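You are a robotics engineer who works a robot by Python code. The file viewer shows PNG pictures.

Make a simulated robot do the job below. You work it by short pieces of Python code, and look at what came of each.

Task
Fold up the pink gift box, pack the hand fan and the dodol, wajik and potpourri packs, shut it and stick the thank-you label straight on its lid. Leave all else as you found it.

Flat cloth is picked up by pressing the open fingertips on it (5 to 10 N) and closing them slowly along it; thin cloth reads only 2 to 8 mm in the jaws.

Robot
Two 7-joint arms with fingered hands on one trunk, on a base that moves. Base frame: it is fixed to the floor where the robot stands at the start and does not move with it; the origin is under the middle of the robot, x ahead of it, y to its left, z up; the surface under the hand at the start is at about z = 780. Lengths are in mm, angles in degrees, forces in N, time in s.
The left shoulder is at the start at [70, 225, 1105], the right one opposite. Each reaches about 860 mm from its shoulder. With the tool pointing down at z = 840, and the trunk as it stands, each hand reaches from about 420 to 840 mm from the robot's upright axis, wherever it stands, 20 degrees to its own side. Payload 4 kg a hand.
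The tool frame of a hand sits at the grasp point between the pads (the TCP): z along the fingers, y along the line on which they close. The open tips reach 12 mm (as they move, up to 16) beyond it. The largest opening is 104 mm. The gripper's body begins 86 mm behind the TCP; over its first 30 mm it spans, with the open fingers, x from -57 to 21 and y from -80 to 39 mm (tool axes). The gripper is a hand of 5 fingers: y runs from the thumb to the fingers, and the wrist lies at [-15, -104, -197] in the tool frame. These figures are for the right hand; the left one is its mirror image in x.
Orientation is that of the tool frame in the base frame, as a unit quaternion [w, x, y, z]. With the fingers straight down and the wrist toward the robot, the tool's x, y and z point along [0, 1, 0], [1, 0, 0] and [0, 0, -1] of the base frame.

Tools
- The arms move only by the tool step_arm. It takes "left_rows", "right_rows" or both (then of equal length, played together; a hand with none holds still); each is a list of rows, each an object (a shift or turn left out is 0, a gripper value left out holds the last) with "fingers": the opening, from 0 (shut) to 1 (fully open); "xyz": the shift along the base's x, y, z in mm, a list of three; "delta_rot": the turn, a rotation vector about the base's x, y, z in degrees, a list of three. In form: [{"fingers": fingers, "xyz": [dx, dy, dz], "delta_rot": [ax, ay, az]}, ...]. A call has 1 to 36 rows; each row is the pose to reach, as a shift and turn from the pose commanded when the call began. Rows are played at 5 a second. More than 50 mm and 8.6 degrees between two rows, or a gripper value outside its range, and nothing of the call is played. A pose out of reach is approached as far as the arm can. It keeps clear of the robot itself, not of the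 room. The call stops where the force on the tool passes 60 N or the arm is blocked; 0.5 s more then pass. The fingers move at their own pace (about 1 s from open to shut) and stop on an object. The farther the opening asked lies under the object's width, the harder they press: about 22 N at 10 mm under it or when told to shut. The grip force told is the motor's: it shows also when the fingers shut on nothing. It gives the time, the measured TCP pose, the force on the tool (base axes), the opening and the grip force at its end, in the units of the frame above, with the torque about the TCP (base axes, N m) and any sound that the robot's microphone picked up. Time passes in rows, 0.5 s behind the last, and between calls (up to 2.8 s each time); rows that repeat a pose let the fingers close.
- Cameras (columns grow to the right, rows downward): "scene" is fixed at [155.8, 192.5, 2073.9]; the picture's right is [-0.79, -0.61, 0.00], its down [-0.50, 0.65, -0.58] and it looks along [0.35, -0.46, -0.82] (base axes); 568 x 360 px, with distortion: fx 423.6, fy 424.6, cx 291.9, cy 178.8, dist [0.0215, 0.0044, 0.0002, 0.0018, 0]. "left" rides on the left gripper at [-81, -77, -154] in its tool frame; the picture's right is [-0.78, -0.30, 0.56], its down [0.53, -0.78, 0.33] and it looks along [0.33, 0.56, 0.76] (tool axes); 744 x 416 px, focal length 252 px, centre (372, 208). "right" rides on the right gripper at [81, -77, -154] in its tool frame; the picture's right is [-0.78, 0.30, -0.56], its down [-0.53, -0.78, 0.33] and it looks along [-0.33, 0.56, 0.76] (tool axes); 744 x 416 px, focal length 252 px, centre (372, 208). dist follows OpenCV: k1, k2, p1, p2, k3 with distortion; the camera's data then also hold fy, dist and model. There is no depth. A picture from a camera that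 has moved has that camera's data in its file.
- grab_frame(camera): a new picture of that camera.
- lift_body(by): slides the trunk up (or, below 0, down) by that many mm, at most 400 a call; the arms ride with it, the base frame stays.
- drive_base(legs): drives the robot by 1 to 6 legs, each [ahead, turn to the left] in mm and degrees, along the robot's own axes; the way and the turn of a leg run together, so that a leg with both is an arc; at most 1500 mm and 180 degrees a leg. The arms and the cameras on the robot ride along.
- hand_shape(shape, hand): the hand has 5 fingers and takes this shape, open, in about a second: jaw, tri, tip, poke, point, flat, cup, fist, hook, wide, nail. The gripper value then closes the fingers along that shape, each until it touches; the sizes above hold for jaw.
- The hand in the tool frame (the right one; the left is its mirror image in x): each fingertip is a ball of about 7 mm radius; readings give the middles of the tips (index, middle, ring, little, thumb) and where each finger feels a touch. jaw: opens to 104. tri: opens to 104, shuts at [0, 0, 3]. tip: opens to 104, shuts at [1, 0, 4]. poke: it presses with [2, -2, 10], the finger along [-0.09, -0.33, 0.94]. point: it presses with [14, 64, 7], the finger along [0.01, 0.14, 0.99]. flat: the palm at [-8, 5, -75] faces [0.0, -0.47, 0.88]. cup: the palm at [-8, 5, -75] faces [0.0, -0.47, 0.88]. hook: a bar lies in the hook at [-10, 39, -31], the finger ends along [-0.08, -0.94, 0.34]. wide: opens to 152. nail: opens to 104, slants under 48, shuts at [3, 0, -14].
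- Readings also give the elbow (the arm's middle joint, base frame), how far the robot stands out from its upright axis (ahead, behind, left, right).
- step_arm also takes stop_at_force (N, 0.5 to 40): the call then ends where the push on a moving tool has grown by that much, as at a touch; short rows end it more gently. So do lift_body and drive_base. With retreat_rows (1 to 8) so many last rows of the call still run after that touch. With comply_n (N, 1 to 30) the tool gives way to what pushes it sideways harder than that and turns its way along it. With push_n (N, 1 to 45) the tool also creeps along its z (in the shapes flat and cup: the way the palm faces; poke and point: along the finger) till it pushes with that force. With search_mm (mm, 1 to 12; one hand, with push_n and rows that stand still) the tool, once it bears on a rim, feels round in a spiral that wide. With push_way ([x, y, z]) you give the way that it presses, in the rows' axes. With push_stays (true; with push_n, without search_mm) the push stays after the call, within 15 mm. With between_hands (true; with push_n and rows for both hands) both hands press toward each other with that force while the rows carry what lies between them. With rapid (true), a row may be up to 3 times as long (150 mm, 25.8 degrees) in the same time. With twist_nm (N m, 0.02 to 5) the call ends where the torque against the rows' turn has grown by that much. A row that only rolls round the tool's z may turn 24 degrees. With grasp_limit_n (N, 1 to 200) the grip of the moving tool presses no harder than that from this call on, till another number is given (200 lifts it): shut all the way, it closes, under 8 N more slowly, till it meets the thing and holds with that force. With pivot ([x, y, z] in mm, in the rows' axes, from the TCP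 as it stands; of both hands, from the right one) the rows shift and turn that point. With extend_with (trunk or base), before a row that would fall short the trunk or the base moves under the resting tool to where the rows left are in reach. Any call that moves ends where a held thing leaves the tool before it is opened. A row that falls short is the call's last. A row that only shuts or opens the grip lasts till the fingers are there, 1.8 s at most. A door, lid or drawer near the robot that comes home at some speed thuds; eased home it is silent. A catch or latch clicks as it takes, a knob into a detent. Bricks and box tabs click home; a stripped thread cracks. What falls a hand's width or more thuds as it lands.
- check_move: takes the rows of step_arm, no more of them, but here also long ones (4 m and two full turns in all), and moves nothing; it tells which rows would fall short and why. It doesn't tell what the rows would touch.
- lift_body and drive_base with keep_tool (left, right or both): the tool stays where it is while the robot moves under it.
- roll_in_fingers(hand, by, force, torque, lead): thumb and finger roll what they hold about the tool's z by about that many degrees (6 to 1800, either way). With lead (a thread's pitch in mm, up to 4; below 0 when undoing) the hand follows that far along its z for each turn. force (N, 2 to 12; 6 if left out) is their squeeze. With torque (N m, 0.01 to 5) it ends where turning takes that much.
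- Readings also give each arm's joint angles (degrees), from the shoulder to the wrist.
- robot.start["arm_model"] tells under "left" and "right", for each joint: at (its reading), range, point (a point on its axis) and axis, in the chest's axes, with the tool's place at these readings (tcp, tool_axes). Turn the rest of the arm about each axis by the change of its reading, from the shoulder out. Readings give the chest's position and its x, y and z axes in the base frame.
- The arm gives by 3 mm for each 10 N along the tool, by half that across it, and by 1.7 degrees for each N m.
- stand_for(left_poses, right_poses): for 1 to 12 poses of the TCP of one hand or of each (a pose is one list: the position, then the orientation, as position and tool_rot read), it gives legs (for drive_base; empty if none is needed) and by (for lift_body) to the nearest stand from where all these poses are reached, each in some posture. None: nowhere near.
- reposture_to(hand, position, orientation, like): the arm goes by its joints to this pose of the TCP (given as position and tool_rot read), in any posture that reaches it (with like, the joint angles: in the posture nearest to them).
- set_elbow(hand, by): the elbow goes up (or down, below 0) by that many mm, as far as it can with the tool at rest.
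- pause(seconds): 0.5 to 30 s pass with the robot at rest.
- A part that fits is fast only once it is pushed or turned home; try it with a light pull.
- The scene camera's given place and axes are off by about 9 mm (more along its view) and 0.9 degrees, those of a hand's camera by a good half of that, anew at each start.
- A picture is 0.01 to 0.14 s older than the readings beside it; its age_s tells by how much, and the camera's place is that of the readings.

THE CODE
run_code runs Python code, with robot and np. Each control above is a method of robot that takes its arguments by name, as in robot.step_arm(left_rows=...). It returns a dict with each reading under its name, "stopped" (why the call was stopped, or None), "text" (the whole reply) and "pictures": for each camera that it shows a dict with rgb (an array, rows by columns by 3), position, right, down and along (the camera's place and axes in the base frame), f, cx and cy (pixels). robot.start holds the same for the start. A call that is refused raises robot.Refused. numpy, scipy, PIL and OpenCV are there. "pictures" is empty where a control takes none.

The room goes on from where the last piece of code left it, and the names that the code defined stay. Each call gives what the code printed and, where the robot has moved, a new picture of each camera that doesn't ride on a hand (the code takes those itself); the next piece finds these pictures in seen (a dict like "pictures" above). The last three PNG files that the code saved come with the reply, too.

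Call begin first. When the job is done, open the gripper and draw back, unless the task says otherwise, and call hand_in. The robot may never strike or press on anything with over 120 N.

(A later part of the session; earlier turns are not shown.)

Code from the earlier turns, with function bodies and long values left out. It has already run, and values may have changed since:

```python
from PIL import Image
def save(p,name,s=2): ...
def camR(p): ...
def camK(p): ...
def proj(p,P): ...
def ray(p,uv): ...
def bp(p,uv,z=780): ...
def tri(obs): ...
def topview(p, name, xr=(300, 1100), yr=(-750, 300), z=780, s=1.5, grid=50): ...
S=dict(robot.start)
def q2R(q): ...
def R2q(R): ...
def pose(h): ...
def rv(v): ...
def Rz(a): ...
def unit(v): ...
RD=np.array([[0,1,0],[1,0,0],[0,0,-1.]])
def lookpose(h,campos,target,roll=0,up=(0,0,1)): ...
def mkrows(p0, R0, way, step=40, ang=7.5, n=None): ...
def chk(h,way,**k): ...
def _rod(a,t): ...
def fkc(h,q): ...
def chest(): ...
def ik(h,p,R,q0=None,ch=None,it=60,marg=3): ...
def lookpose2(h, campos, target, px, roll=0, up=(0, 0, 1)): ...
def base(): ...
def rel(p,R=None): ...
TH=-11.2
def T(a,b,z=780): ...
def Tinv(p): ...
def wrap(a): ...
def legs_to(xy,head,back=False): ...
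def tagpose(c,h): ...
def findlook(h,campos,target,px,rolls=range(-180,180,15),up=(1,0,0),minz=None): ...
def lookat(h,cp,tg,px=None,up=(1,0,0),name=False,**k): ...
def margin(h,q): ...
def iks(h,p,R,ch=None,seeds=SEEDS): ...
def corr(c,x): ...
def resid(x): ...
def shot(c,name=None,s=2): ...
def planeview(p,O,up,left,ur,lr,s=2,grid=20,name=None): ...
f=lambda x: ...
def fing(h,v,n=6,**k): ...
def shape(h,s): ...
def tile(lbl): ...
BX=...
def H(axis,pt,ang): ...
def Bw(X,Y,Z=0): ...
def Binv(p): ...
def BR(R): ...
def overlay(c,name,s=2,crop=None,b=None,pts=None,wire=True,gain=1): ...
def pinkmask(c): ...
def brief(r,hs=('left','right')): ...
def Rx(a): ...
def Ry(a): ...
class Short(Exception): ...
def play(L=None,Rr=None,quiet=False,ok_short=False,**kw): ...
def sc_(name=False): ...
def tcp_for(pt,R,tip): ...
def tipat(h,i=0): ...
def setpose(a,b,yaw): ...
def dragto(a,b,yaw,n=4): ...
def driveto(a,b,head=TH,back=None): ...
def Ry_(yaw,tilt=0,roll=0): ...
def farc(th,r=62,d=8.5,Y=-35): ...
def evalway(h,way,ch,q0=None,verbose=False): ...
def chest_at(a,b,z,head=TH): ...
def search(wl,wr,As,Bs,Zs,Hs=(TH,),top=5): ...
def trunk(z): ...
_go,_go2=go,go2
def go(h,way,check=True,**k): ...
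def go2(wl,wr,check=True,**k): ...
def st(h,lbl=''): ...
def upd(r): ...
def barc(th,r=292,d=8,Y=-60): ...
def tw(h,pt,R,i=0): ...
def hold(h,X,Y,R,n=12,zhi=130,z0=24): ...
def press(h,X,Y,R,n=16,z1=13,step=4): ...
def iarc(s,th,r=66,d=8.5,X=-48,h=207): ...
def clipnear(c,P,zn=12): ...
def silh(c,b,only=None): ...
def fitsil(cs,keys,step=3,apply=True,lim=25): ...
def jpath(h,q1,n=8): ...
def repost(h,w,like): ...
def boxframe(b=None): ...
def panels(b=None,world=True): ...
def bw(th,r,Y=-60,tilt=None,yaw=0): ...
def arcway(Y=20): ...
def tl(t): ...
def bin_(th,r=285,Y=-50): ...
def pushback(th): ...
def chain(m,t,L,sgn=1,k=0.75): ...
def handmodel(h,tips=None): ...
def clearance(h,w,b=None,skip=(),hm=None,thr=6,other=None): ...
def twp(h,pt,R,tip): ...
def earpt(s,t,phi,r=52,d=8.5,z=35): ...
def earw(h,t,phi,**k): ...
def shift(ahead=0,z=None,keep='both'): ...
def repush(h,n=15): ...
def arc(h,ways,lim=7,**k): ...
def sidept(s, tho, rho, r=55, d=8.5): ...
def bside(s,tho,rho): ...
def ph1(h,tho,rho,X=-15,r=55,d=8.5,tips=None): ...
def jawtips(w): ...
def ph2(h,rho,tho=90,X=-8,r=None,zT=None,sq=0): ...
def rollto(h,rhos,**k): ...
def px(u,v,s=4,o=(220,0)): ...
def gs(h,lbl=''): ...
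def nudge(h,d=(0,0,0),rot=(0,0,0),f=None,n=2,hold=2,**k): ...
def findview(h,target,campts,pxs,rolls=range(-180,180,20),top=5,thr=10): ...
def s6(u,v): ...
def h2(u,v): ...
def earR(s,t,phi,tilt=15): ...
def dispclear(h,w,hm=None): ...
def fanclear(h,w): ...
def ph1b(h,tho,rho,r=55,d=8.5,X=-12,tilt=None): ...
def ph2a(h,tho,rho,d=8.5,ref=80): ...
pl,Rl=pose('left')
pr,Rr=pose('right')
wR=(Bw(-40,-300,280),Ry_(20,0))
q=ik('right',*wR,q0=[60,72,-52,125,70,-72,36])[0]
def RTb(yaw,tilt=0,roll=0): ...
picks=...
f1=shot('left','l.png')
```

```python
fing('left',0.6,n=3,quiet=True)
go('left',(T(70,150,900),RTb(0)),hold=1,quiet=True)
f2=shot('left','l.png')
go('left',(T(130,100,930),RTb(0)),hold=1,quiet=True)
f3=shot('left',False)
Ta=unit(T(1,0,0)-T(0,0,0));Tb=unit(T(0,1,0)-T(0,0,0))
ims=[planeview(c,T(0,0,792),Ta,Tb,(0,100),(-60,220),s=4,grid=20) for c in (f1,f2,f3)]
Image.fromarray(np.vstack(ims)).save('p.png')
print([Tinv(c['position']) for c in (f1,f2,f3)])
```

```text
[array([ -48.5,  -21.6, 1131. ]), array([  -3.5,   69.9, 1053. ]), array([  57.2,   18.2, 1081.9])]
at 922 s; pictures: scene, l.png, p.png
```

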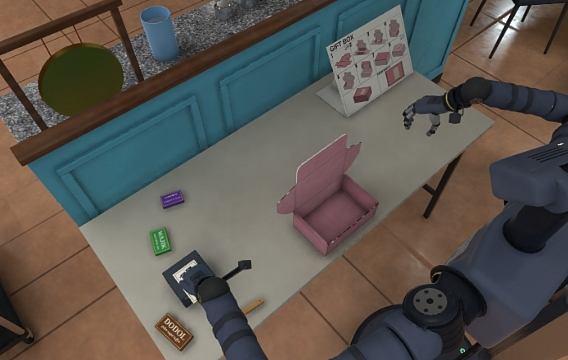

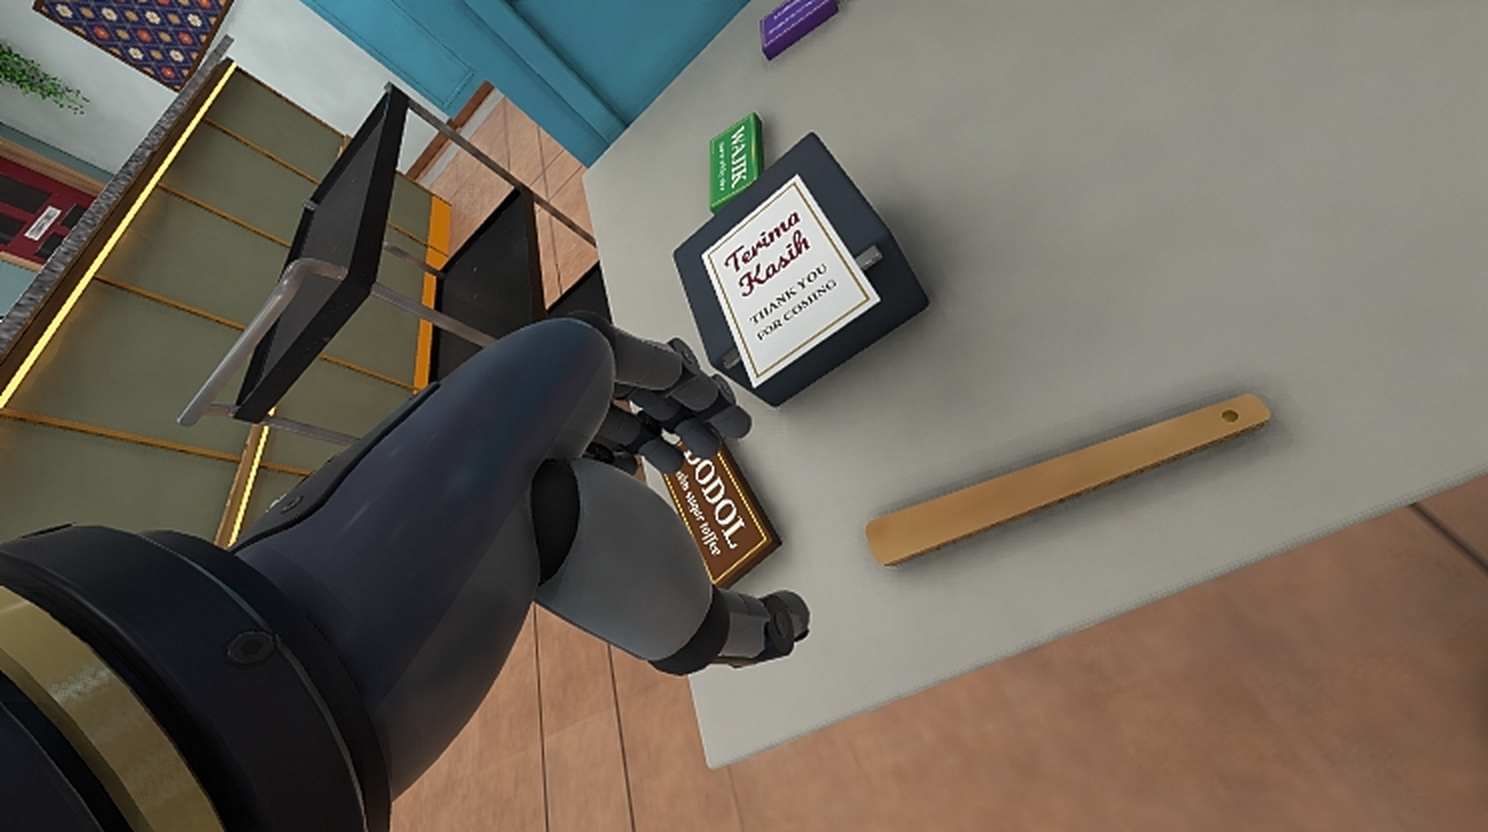

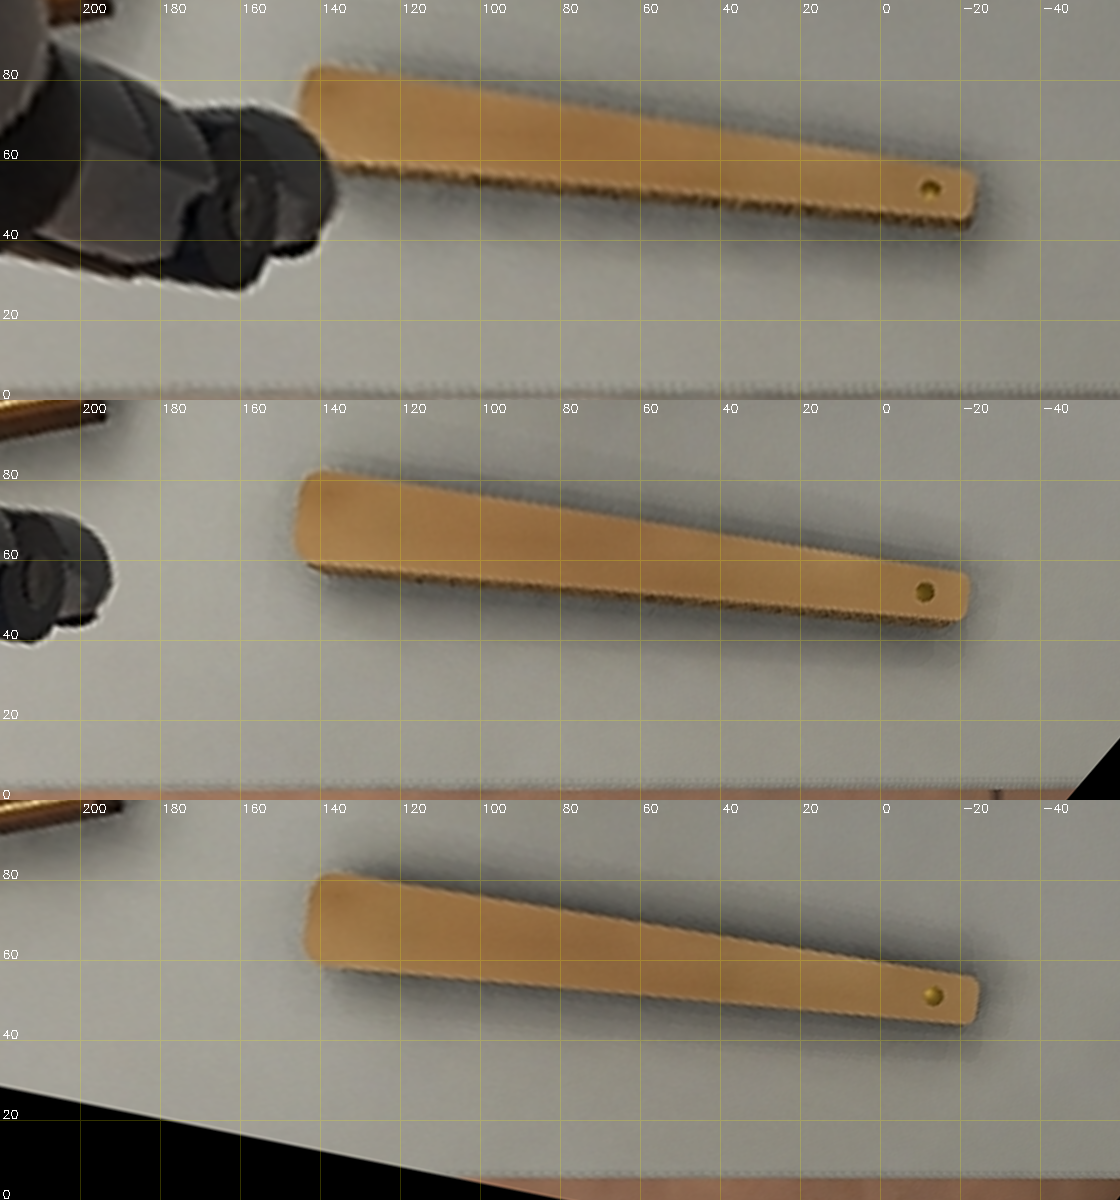

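```python
RFAN=RTb(-6.8)
pf=T(61,65,793)
print(chk('left',[(T(61,65,900),RFAN),(pf,RFAN),(T(40,65,960),RFAN),(Bw(0,0,160),Ry_(0)),(Bw(20,0,16),Ry_(0))]))
for wd in (18,30):
    hm=handmodel('left',jawtips(wd))
    for tilt in (0,5,10,15):
        print(wd,tilt,[ (X,clearance('left',(Bw(X,0,17+tilt*0.3),Ry_(0,tilt)),hm=hm,thr=4)) for X in (20,28,36,44)])
```

```text
every row is in reach
left fingertips at the last pose, as now bent (base frame): [[546.0, -508.0, 790.0], [549.0, -491.0, 790.0], [554.0, -474.0, 793.0], [558.0, -460.0, 805.0], [472.0, -487.0, 791.0]]
18 0 [(20, 'midT/base:3 idxT/base:3 thbT/base:4'), (28, 'mid/B:-1 ring/B:-1 midT/base:3 idxT/base:3 lit/B:3 thbT/base:4'), (36, 'mid/B:-9 ring/B:-9 lit/B:-5 mid/lid:-3 idx/B:-3 palm/lid:-2 ring/lid:-1 idx/lid:0 ringT/B:1 midT/B:2 litT/B:2 midT/base:3 idxT/base:3 lit/lid:4 thbT/base:4'), (44, 'ring/B:-11 mid/lid:-11 idx/B:-10 palm/lid:-10 mid/B:-10 lit/B:-9 ring/lid:-9 idx/lid:-8 ringT/B:-7 midT/B:-6 litT/B:-6 idxT/B:-3 lit/lid:-3 palm/B:0 midT/base:3 idxT/base:3 thbT/base:4')]
18 5 [(20, 'thbT/base:4'), (28, 'mid/B:2 ring/B:3 thbT/base:4'), (36, 'mid/B:-6 ring/B:-5 lit/B:-0 idx/B:1 mid/lid:1 ringT/B:2 ring/lid:2 midT/B:3 thbT/base:4'), (44, 'mid/B:-11 ring/B:-10 lit/B:-8 idx/B:-7 ringT/B:-6 midT/B:-5 mid/lid:-5 ring/lid:-5 litT/B:-4 palm/lid:-3 idxT/B:-2 idx/lid:-2 lit/lid:-0 thbT/base:4')]
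18 10 [(20, 'thbT/base:4'), (28, 'thbT/base:4'), (36, 'mid/B:-2 ring/B:-2 ringT/B:4 thbT/base:4 midT/B:4 lit/B:4'), (44, 'mid/B:-10 ring/B:-10 ringT/B:-4 midT/B:-4 lit/B:-4 idx/B:-4 mid/lid:-2 litT/B:-1 ring/lid:-1 idxT/B:-1 idx/lid:2 lit/lid:3 thbT/base:4')]
18 15 [(20, 'thbT/base:4'), (28, 'thbT/base:4'), (36, 'mid/B:1 ring/B:2 thbT/base:4'), (44, 'mid/B:-7 ring/B:-6 midT/B:-3 ringT/B:-3 idx/B:0 lit/B:0 idxT/B:1 litT/B:1 mid/lid:2 ring/lid:2 thbT/base:4')]
30 0 [(20, 'mid/B:2 ring/B:3 midT/base:3 idxT/base:3 thbT/base:4'), (28, 'mid/B:-6 ring/B:-5 lit/B:-0 idx/B:1 midT/base:3 ringT/B:3 idxT/base:3 thbT/base:4 mid/lid:4 midT/B:4'), (36, 'mid/B:-10 ring/B:-10 lit/B:-8 idx/B:-7 ringT/B:-5 midT/B:-4 mid/lid:-4 litT/B:-3 ring/lid:-2 palm/lid:-2 idxT/B:-1 idx/lid:-1 lit/lid:2 midT/base:3 idxT/base:3 thbT/base:4'), (44, 'mid/lid:-12 idx/B:-11 ring/lid:-10 palm/lid:-10 lit/B:-10 ring/B:-9 idxT/B:-9 idx/lid:-9 litT/B:-9 mid/B:-8 midT/B:-8 ringT/B:-7 lit/lid:-4 palm/B:0 midT/base:3 idxT/base:3 thbT/base:4')]
30 5 [(20, 'thbT/base:3'), (28, 'mid/B:-2 ring/B:-2 thbT/base:3'), (36, 'mid/B:-10 ring/B:-9 idx/B:-4 lit/B:-4 ringT/B:-4 midT/B:-3 mid/lid:-1 litT/B:-1 idxT/B:0 ring/lid:0 thbT/base:3 idx/lid:3'), (44, 'lit/B:-10 idx/B:-10 mid/B:-10 ring/B:-9 midT/B:-9 litT/B:-9 ringT/B:-8 idxT/B:-8 mid/lid:-7 ring/lid:-7 idx/lid:-4 palm/lid:-3 lit/lid:-2 thbT/base:3')]
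30 10 [(20, 'thbT/base:3'), (28, 'mid/B:2 ring/B:2 thbT/base:3'), (36, 'mid/B:-6 ring/B:-6 ringT/B:-2 midT/B:-2 idx/B:-0 lit/B:1 idxT/B:2 litT/B:2 thbT/base:3 ring/lid:4 mid/lid:4'), (44, 'ring/B:-10 ringT/B:-10 mid/B:-10 midT/B:-10 idx/B:-8 lit/B:-7 idxT/B:-6 litT/B:-6 mid/lid:-4 ring/lid:-3 lit/lid:-0 idx/lid:0 thbT/base:3')]
30 15 [(20, 'thbT/base:2'), (28, 'thbT/base:2'), (36, 'mid/B:-2 ring/B:-1 midT/B:-0 ringT/B:0 thbT/base:2 idx/B:4 idxT/B:4'), (44, 'mid/B:-10 ring/B:-9 midT/B:-8 ringT/B:-8 idx/B:-4 idxT/B:-4 lit/B:-3 litT/B:-3 mid/lid:-1 ring/lid:-1 lit/lid:2 thbT/base:2 idx/lid:3')]
at 922 s; pictures: scene
```

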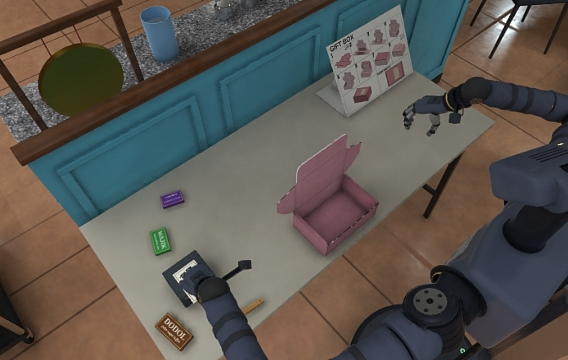

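```python
go('left',[(T(61,65,930),RFAN,0.45)],quiet=True)
go('left',[(T(61,65,812),RFAN,0.45)],hold=1,quiet=True)
r=go('left',(T(61,65,790),RFAN),step=3,stop_at_force=3)
print(Tinv(pose('left')[0]))
c=shot('left','l.png')
```

```text
t=927.4 stop=stopped in row 9 (left hand): the force on the tool changed by as much as was asked; the commanded pose now li
 l B=[-46.7 452.5  11.7] F(B)=[0.3 0.8 0.3] w=47.7 g=0.2 touch=[[-10.2, 31.7, 12.7], None, None, None, None] q=[50, 80, -88, 96, 57, -19, 29]
[ 61.   65.6 791.7]
at 927 s; pictures: scene, l.png
```

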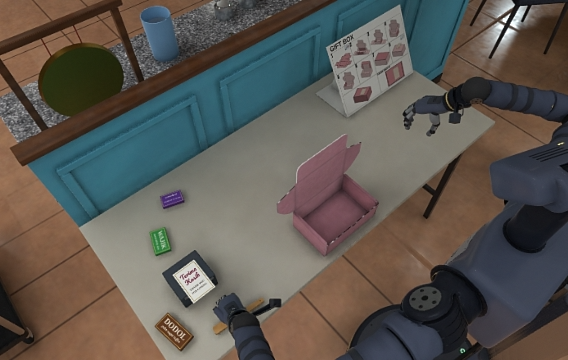

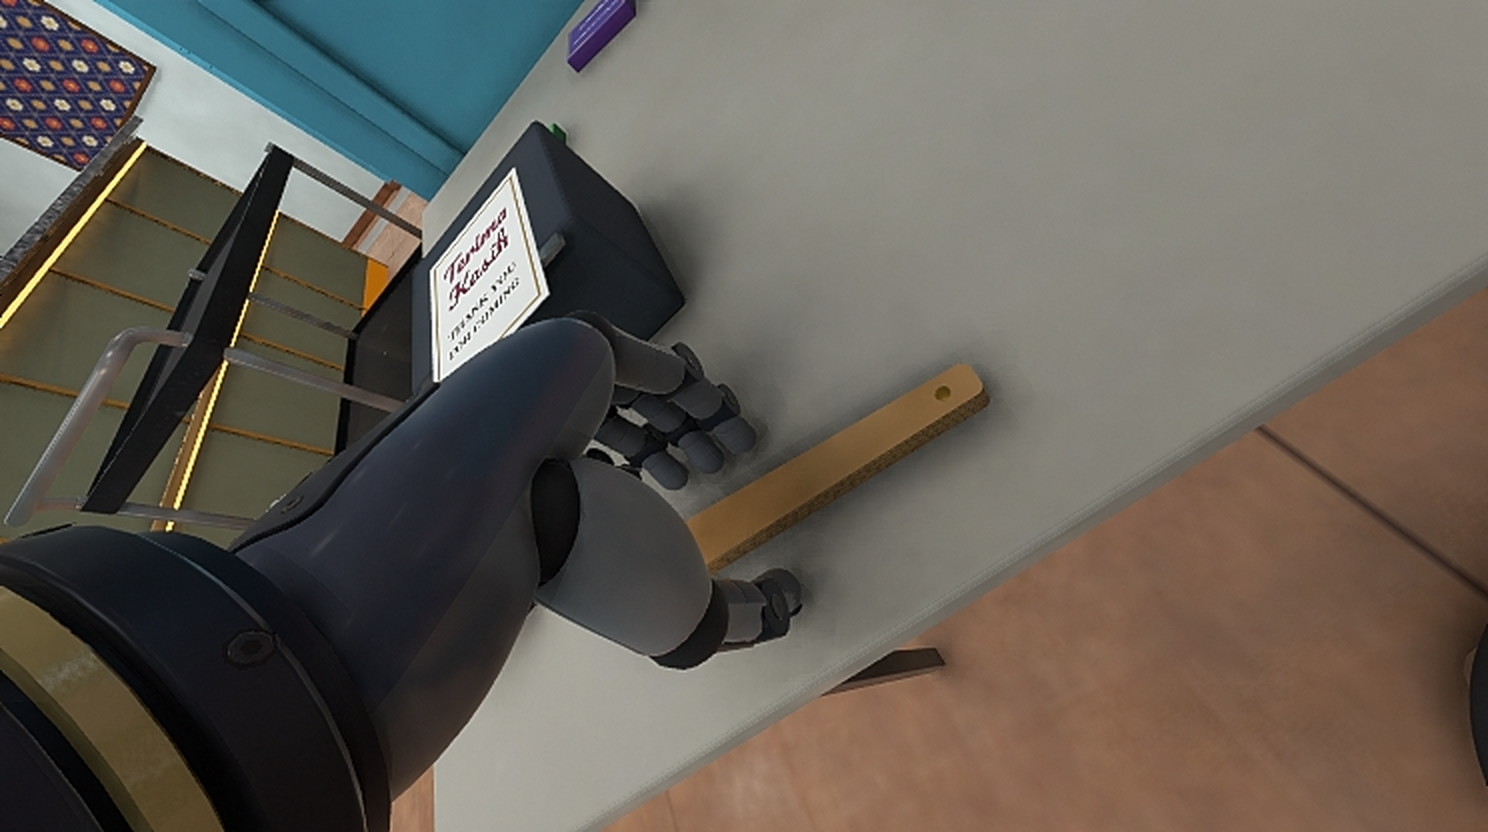

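```python
p,R=pose('left')
_go('left',(p+[0,0,0.7],R),quiet=True)
r=fing('left',0,n=6,grasp_limit_n=14)
p,R=pose('left')
r=go('left',(p+[0,0,40],R),step=8,hold=2)
c=shot('left','l.png')
```

```text
t=930.5 stop=
 l B=[-46.2 452.6  14.6] F(B)=[ 0.6 -1.   1.2] w=8.7 g=13.6 touch=[[-5.6, 7.3, 4.6], [10.7, 6.1, 3.7], [27.6, 4.3, 1.7], None, [0.3, -11.9, 3.0]] q=[51, 81, -88, 96, 57, -19, 29]
t=932.1 stop=
 l B=[-46.  452.5  54.3] F(B)=[ 0.1  0.6 -0.3] w=8.6 g=14.0 touch=[[-5.9, 6.4, 4.6], [11.4, 5.6, 4.1], [26.9, 5.1, 1.5], None, [0.2, -11.7, 2.6]] q=[54, 85, -86, 101, 63, -24, 24]
at 932 s; pictures: scene, l.png
```

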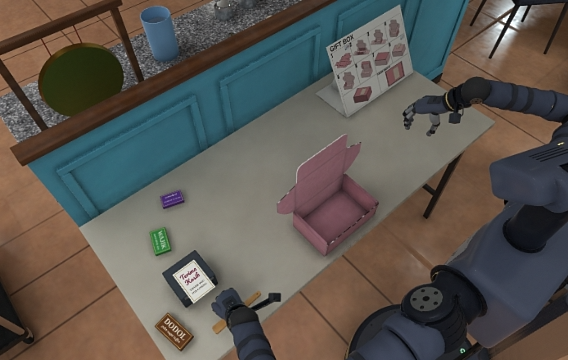

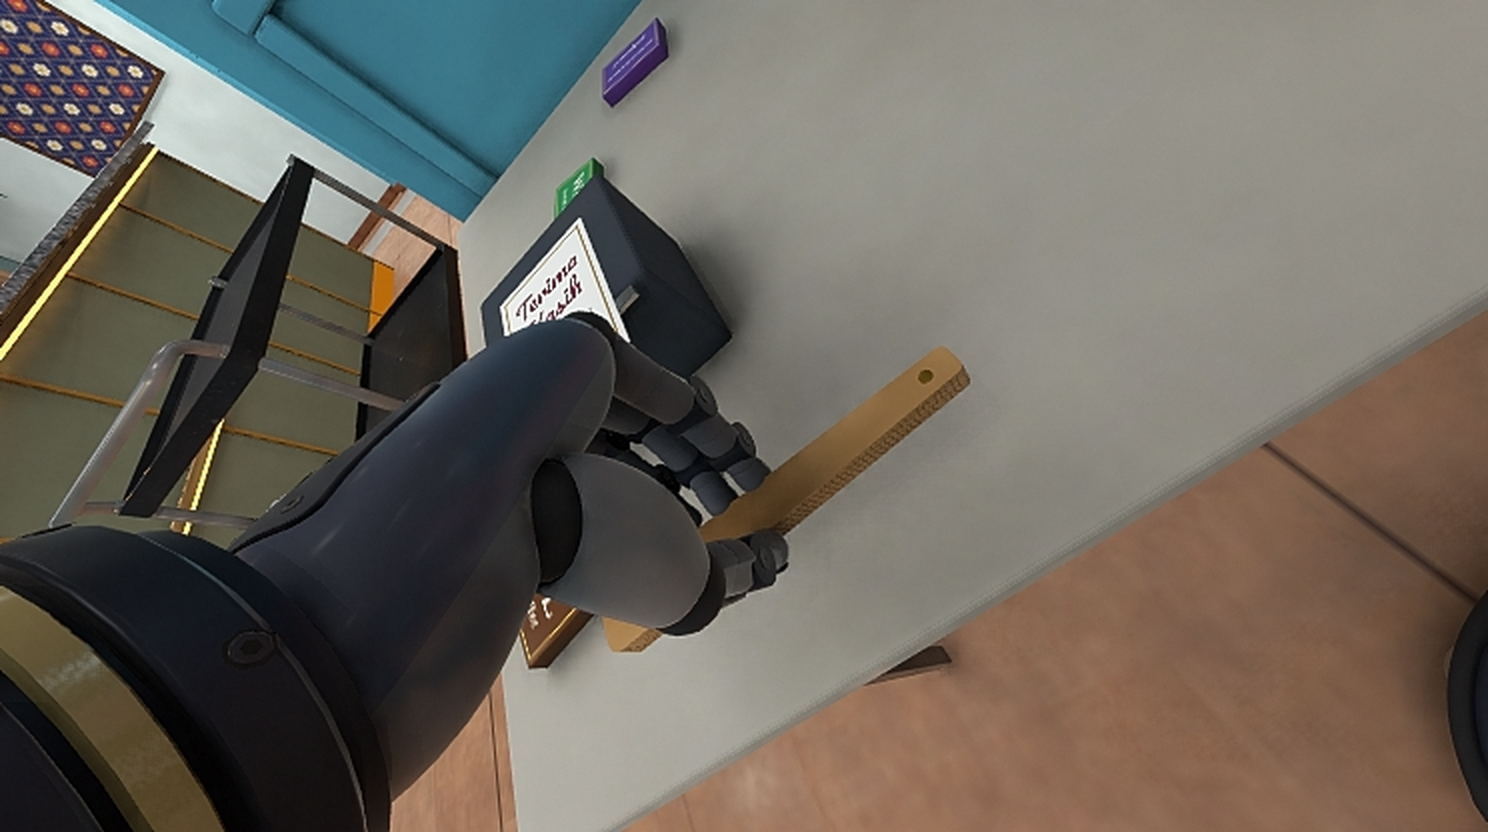

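```python
p,R=pose('left')
go('left',[(T(40,65,930),R),(Bw(-20,150,160),Ry_(-4)),(Bw(0,10,130),Ry_(-6))],step=25,hold=2)
c=shot('left',False);overlay(c,'l.png')
cs=sc_();overlay(cs,'s.png',s=6,crop=(260,120,400,270),wire=False)
p,R=pose('left')
Xb=Rz(BX['yaw'])[:,0];Yb=Rz(BX['yaw'])[:,1]
planeview(c,Bw(0,0,Binv(p)[2]+0),Xb,Yb,(-60,60),(-120,130),s=4,name='p.png');print(Binv(p))
```

```text
t=937.4 stop=
 l B=[  0.9   8.  132.3] F(B)=[ 1.1  0.3 -0.1] w=9.7 g=13.4 touch=[[-5.1, 7.1, 5.2], [9.4, 6.3, 4.1], [27.2, 3.8, 1.3], None, [1.9, -11.9, 2.5]] q=[64, 24, -82, 110, 31, -86, 76]
[  0.9   8.  132.3]
at 937 s; pictures: scene, l.png, s.png, p.png
```

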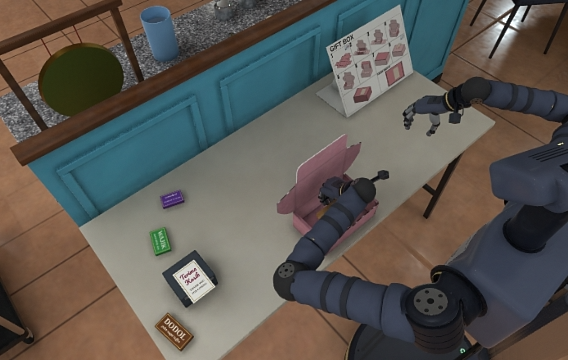

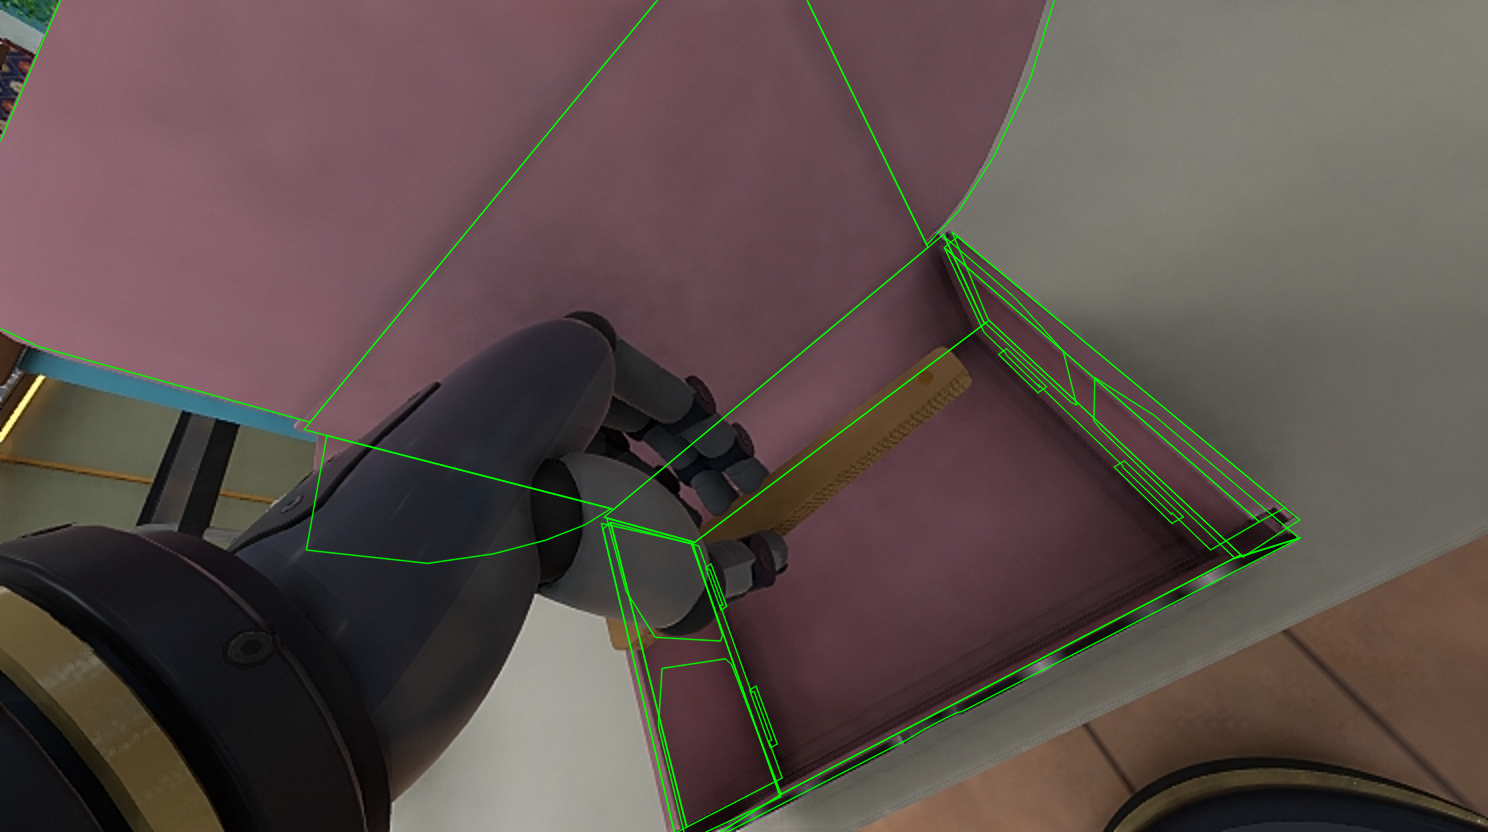

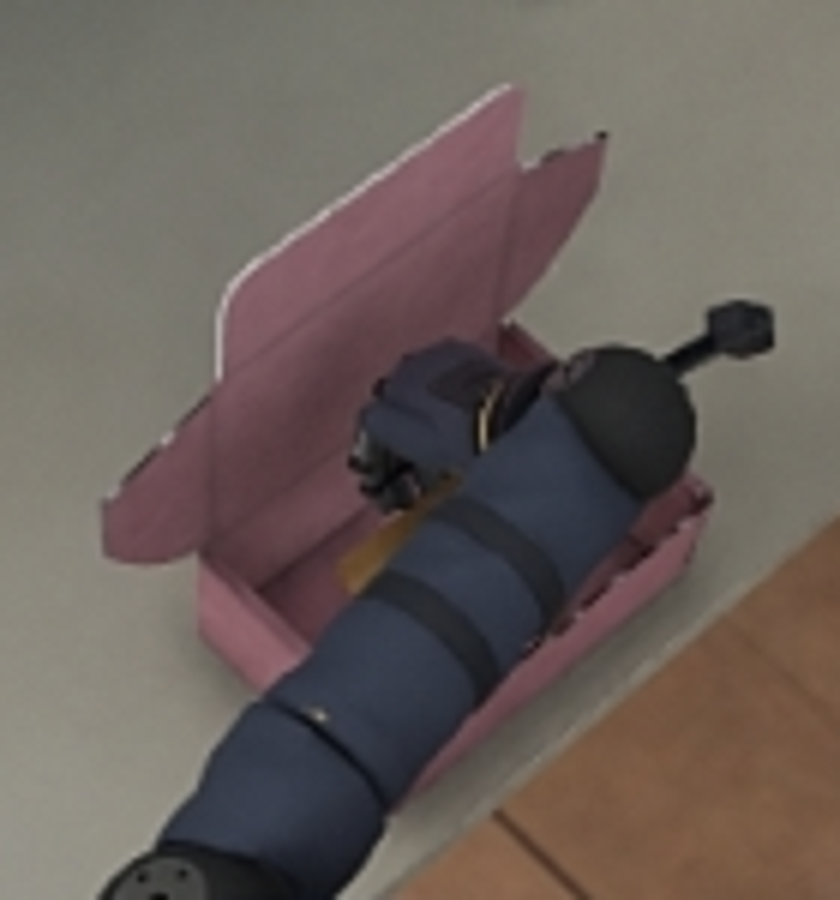

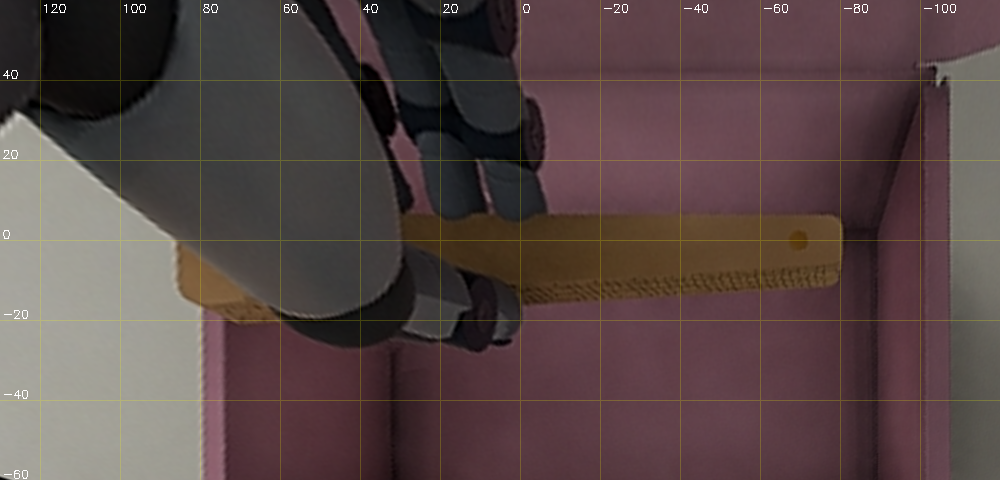

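```python
Rq=Ry_(-6,3)
print(clearance('left',(Bw(24,6,16),Rq),hm=handmodel('left',jawtips(28)),thr=5))
go('left',[(Bw(22,6,90),Rq),(Bw(24,6,32),Rq)],step=15,quiet=True,stop_at_force=5);gs('left')
r=go('left',(Bw(24,6,12),Rq),step=3,stop_at_force=2.5);gs('left')
```

```text
ring/B:-1 mid/B:0 thbT/base:2 lit/B:3 midT/base:3 idxT/base:3 thbT/table:5
 [24.5  6.8 26.7] w 9.3 g 13.9 F [ 0.2  0.2 -0.7] M [ 0.  0. -0.] []
t=943.6 stop=stopped in row 5 (left hand): the force on the tool changed by as much as was asked; the commanded pose now li
 l B=[22.6  8.1 16.4] F(B)=[ 0.5 -0.3  0.5] w=9.4 g=13.3 touch=[[-4.8, 7.6, 3.5], [10.6, 6.2, 4.0], [27.8, 4.8, 2.4], None, [0.9, -12.8, 2.6]] q=[55, 22, -89, 96, 17, -70, 79]
 [22.6  8.1 16.4] w 9.4 g 13.3 F [ 0.5 -0.3  0.5] M [0. 0. 0.] []
at 944 s; pictures: scene
```

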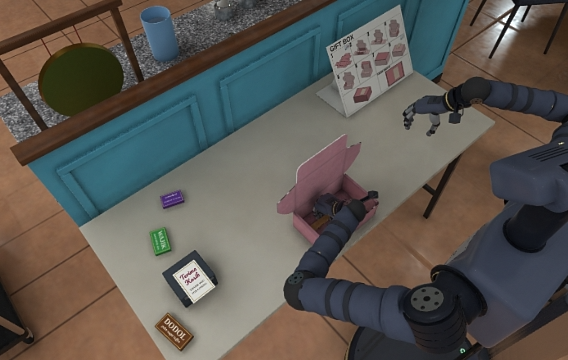

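```python
r=fing('left',0.22,n=4)
p,R=pose('left')
go('left',[(p+[0,0,25],R),(Bw(0,20,110),R)],step=12,hold=1,stop_at_force=5,quiet=True);gs('left')
c=shot('left',False);overlay(c,'l.png',gain=1.4)
planeview(c,Bw(0,0,17),Xb,Yb,(-90,90),(-130,130),s=4,name='p.png');
```

```text
t=945.5 stop=
 l B=[22.7  8.4 16.2] F(B)=[ 0.1 -0.3  0.3] w=22.9 g=0.1 touch=None q=[55, 22, -89, 96, 17, -70, 79]
 [  0.1  19.4 110. ] w 22.4 g 0.0 F [-0.1 -0.4 -0.5] M [ 0. -0.  0.] []
at 950 s; pictures: scene, l.png, p.png
```

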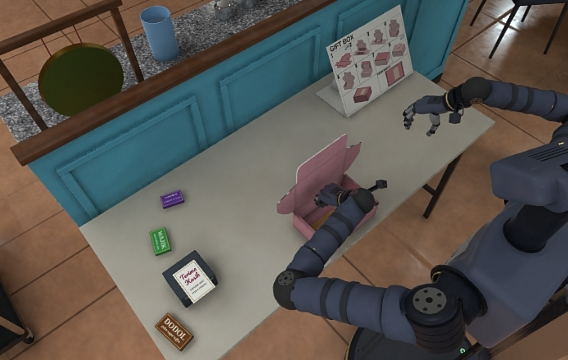

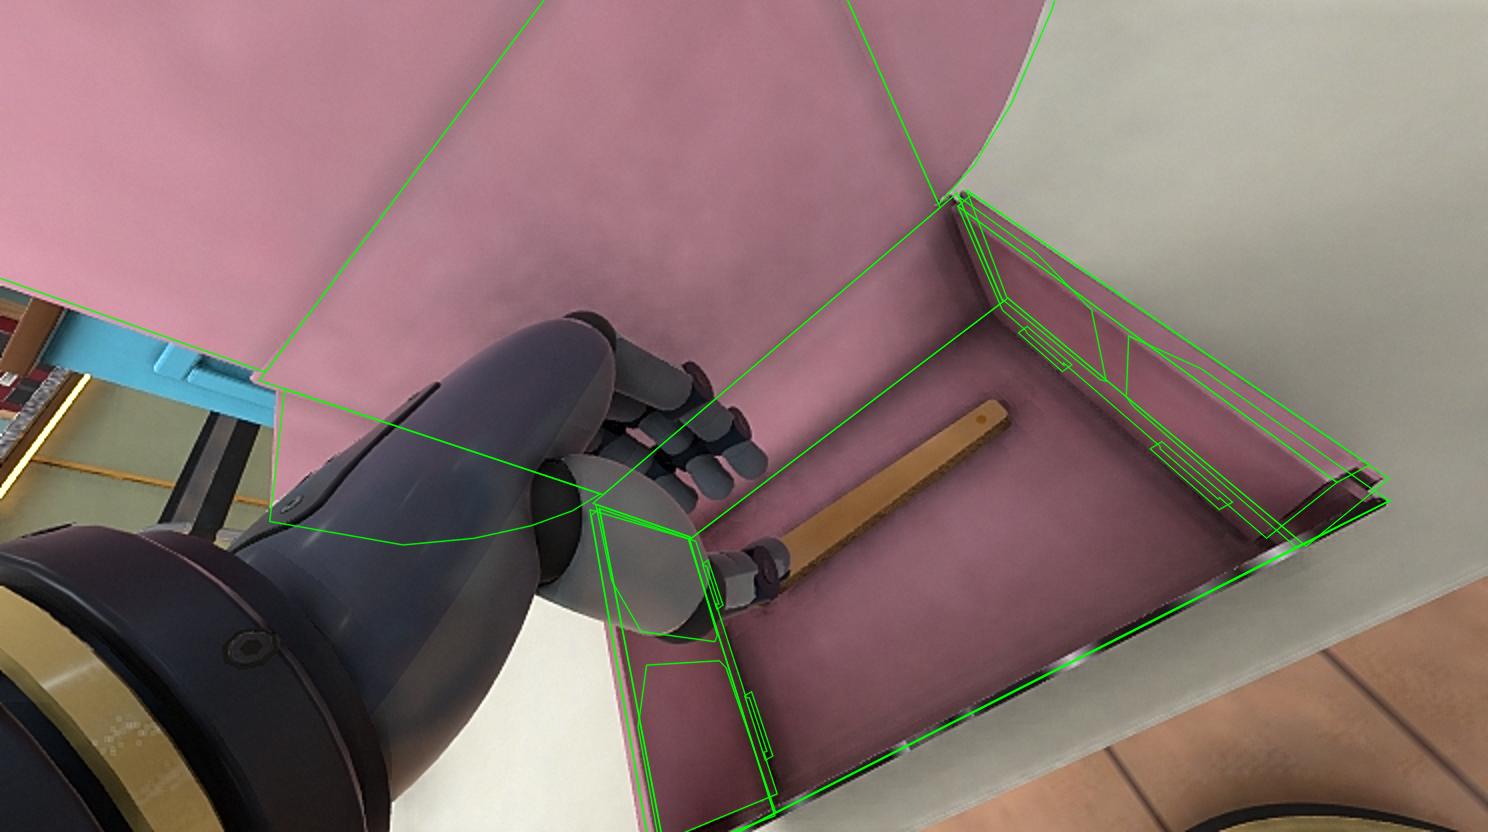

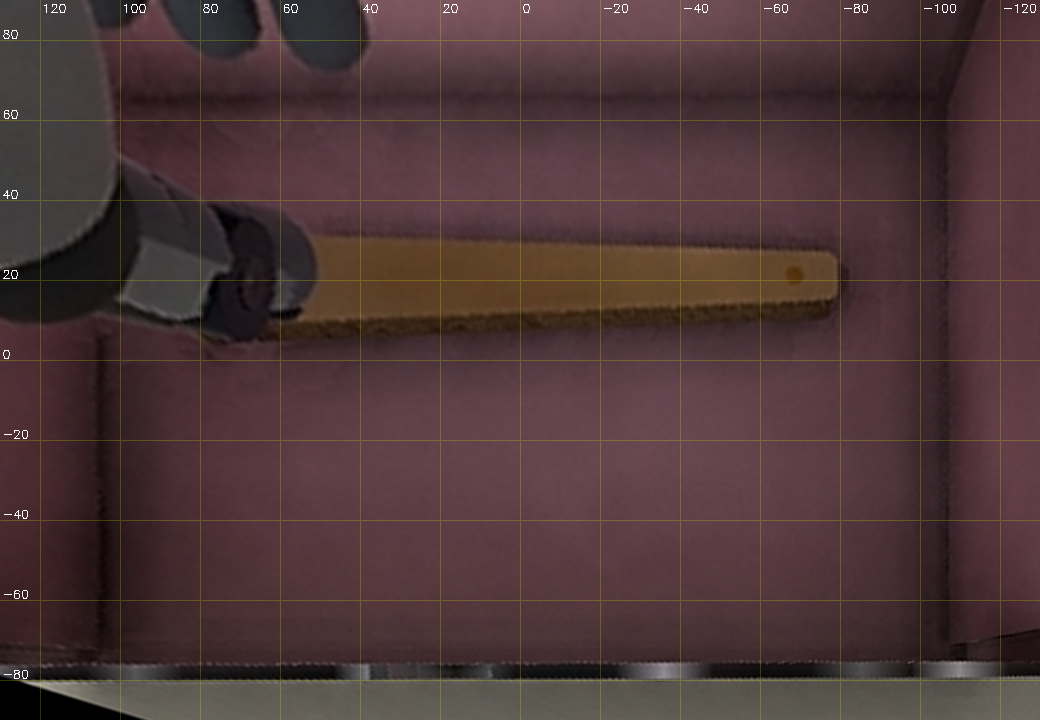

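```python
Rq=Ry_(-1,16)
hm=handmodel('left',jawtips(0))
for X in (-14,0,20,34,38): print(X,clearance('left',(Bw(X,8,17.5),Rq),hm=hm,thr=5))
print(chk('left',[(Bw(-8,8,100),Rq),(Bw(-12,8,17.5),Rq),(Bw(36,8,17.5),Rq)]))
```

```text
-14 thbT/base:2 thbT/table:5
0 thbT/base:2 thbT/table:5
20 thbT/base:2 thbT/table:5
34 thbT/base:2 thbT/table:5
38 thbT/base:2 thbT/table:5
every row is in reach
left fingertips at the last pose, as now bent (base frame): [[544.0, -500.0, 799.0], [548.0, -484.0, 799.0], [551.0, -468.0, 802.0], [552.0, -453.0, 815.0], [510.0, -487.0, 790.0]]
at 950 s; pictures: scene
```

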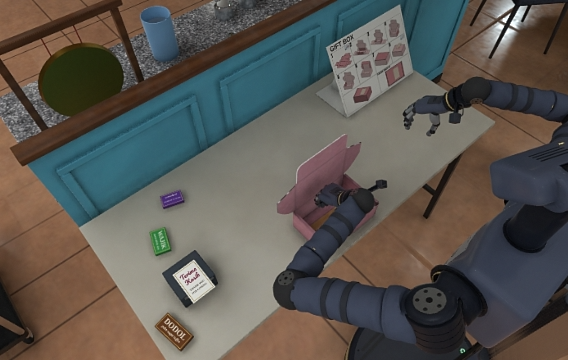

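```python
Rq=Ry_(-1,10)
go('left',[(Bw(-10,8,100),Rq,0),(Bw(-14,8,30),Rq,0)],step=20,quiet=True,stop_at_force=5);gs('left')
r=go('left',(Bw(-14,8,11),Rq),step=3,stop_at_force=2.5,quiet=True);gs('left')
Z=Binv(pose('left')[0])[2]+1.2
_go('left',(Bw(-14,8,Z),Rq),quiet=True)
r=go('left',(Bw(36,8,Z),Rq),step=5,stop_at_force=2.0);gs('left')
p,R=pose('left')
go('left',[(p-8*Xb+[0,0,5],R),(Bw(0,40,110),R)],step=15,hold=1,quiet=True)
c=shot('left',False)
planeview(c,Bw(0,0,17),Xb,Yb,(-90,90),(-130,130),s=4,name='p.png');
```

```text
[-14.5   5.4  29.3] w 0.0 g 13.8 F [ 0.4 -1.2  0.1] M [ 0.  0. -0.] []
t=956.1 stop=stopped in row 7 (left hand): the force on the tool changed by as much as was asked; the commanded pose now li
 l B=[-13.   10.9  14.7] F(B)=[-0.8  0.3  0.5] w=0.0 g=14.4 touch=None q=[51, 23, -92, 104, 3, -79, 90]
 [-13.   10.9  14.7] w 0.0 g 14.4 F [-0.8  0.3  0.5] M [-0. -0.  0.] []
t=958.6 stop=stopped in row 7 (left hand): the force on the tool changed by as much as was asked; the commanded pose now li
 l B=[ 7.8  8.2 14.8] F(B)=[-0.1  0.1  0.5] w=0.0 g=13.7 touch=None q=[52, 22, -91, 100, 4, -76, 89]
 [ 7.8  8.2 14.8] w 0.0 g 13.7 F [-0.1  0.1  0.5] M [0. 0. 0.] []
at 961 s; pictures: scene, p.png
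```

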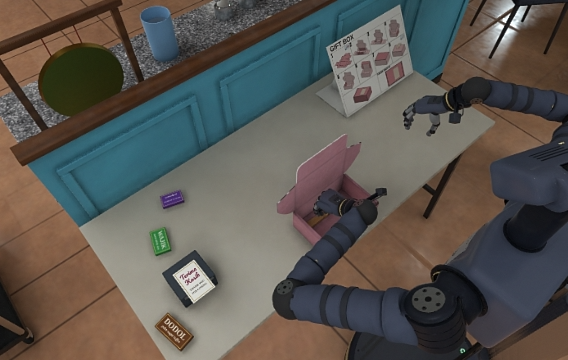

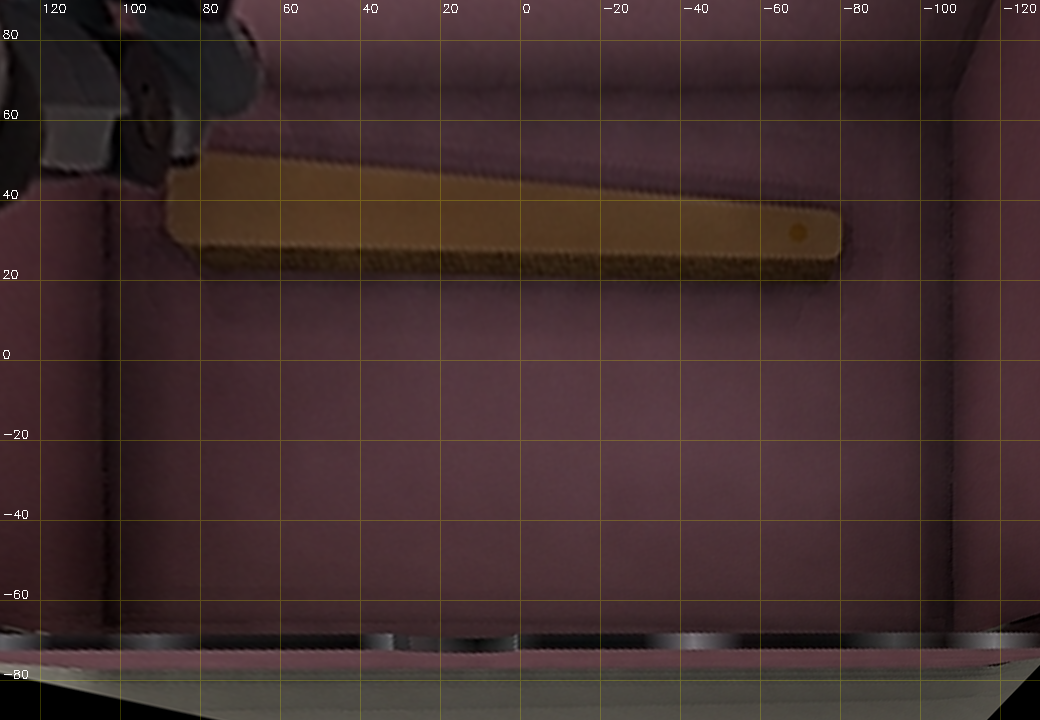

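```python
go('left',[(Bw(0,8,60),Rq,0),(Bw(2,8,25),Rq,0)],step=20,quiet=True,stop_at_force=5)
_go('left',(Bw(2,8,16.3),Rq),step=4,hold=1,quiet=True);gs('left')
r=go('left',(Bw(31,8,16.3),Rq),step=4,stop_at_force=4,quiet=True);gs('left')
p,R=pose('left')
go('left',[(p-8*Xb+[0,0,5],R),(Bw(0,50,130),R)],step=15,hold=1,quiet=True)
c=shot('left',False)
planeview(c,Bw(0,0,17),Xb,Yb,(-90,90),(-130,130),s=4,name='p.png');
```

```text
[ 2.5  7.5 15.7] w 0.0 g 14.1 F [ 0.9 -0.3 -1.2] M [0. 0. 0.] []
 [31.5  6.4 15.8] w 0.0 g 14.0 F [-0.4 -0.6 -0.3] M [ 0.1  0.  -0. ] []
at 970 s; pictures: scene, p.png
```

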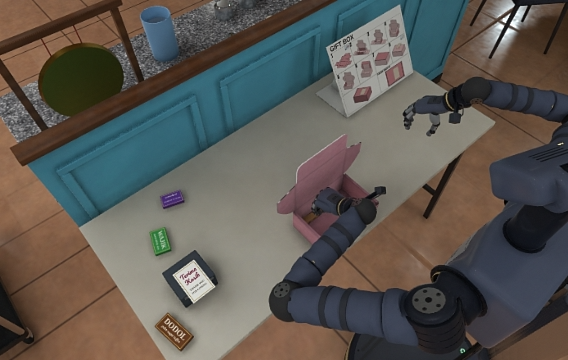

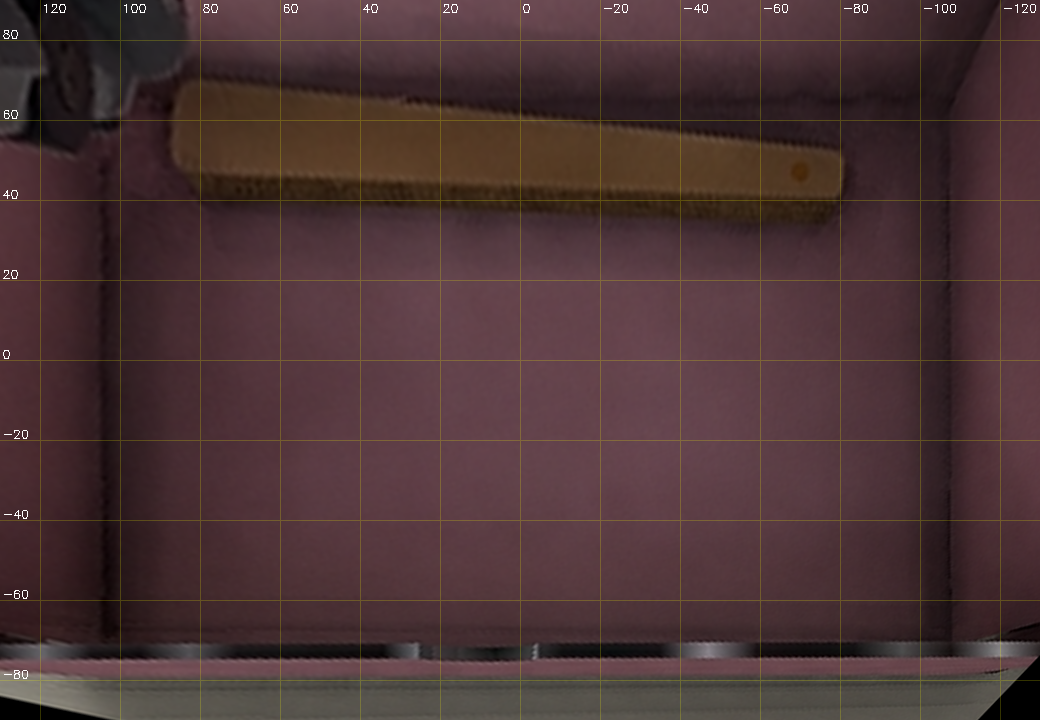

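```python
def Rob(x,y,z):
    b=base();return np.r_[b[:2]+Rz(b[2])[:2,:2]@[x,y],z]
def RRob(yaw,tilt=0): return Rz(base()[2]+yaw)@RD@Rx(-tilt)
go('left',[(Bw(-20,60,170),Ry_(0,5)),(Bw(-30,260,280),Ry_(-10,0))],quiet=True)
trunk(1290)
print(pose('left')[0],pose('right')[0],S['left_elbow'],S['right_elbow'])
driveto(-370,-80)
```

```text
trunk 1288.8 None
[ 511.8 -232.2 1126.8] [ 394.6 -778.4 1125.4] [271.9, 85.5, 1260.1] [34.0, -966.8, 1262.1]
None [ 82.  -88.   -8.2] [-370.5  -70.4    0. ]
at 983 s; pictures: scene
```

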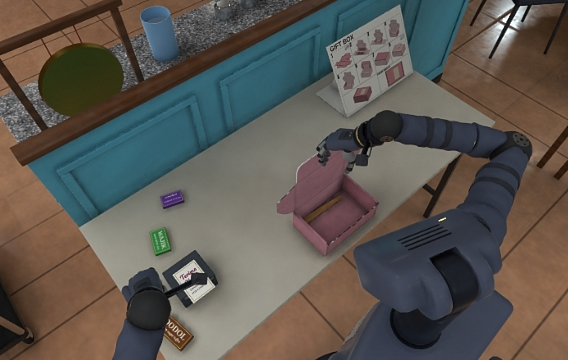

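```python
go('right',(Rob(300,-480,1150),RRob(-15,0)))
trunk(1200)
go('left',(T(130,290,960),RTb(-20)),hold=1,quiet=True)
d1=shot('left','l.png')
go('left',(T(170,215,930),RTb(-79)),hold=1)
d2=shot('left','l2.png')
print([Tinv(c['position']) for c in (d1,d2)])
```

```text
t=984.9 stop=
 r B=[-153.7 -148.   370.2] F(B)=[-0.1 -0.7  1. ] w=51.7 g=0.2 touch=None q=[63, 132, -65, 136, 88, -46, 31]
trunk 1201.8 None
t=989.9 stop=
 l B=[ 58.8 601.  150.9] F(B)=[-0.1 -0.2 -0.2] w=0.0 g=13.4 touch=None q=[65, 53, -64, 82, 107, -73, -61]
[array([  34.9,  240.6, 1111.1]), array([  73.6,  273.7, 1083.4])]
at 990 s; pictures: scene, l.png, l2.png
```

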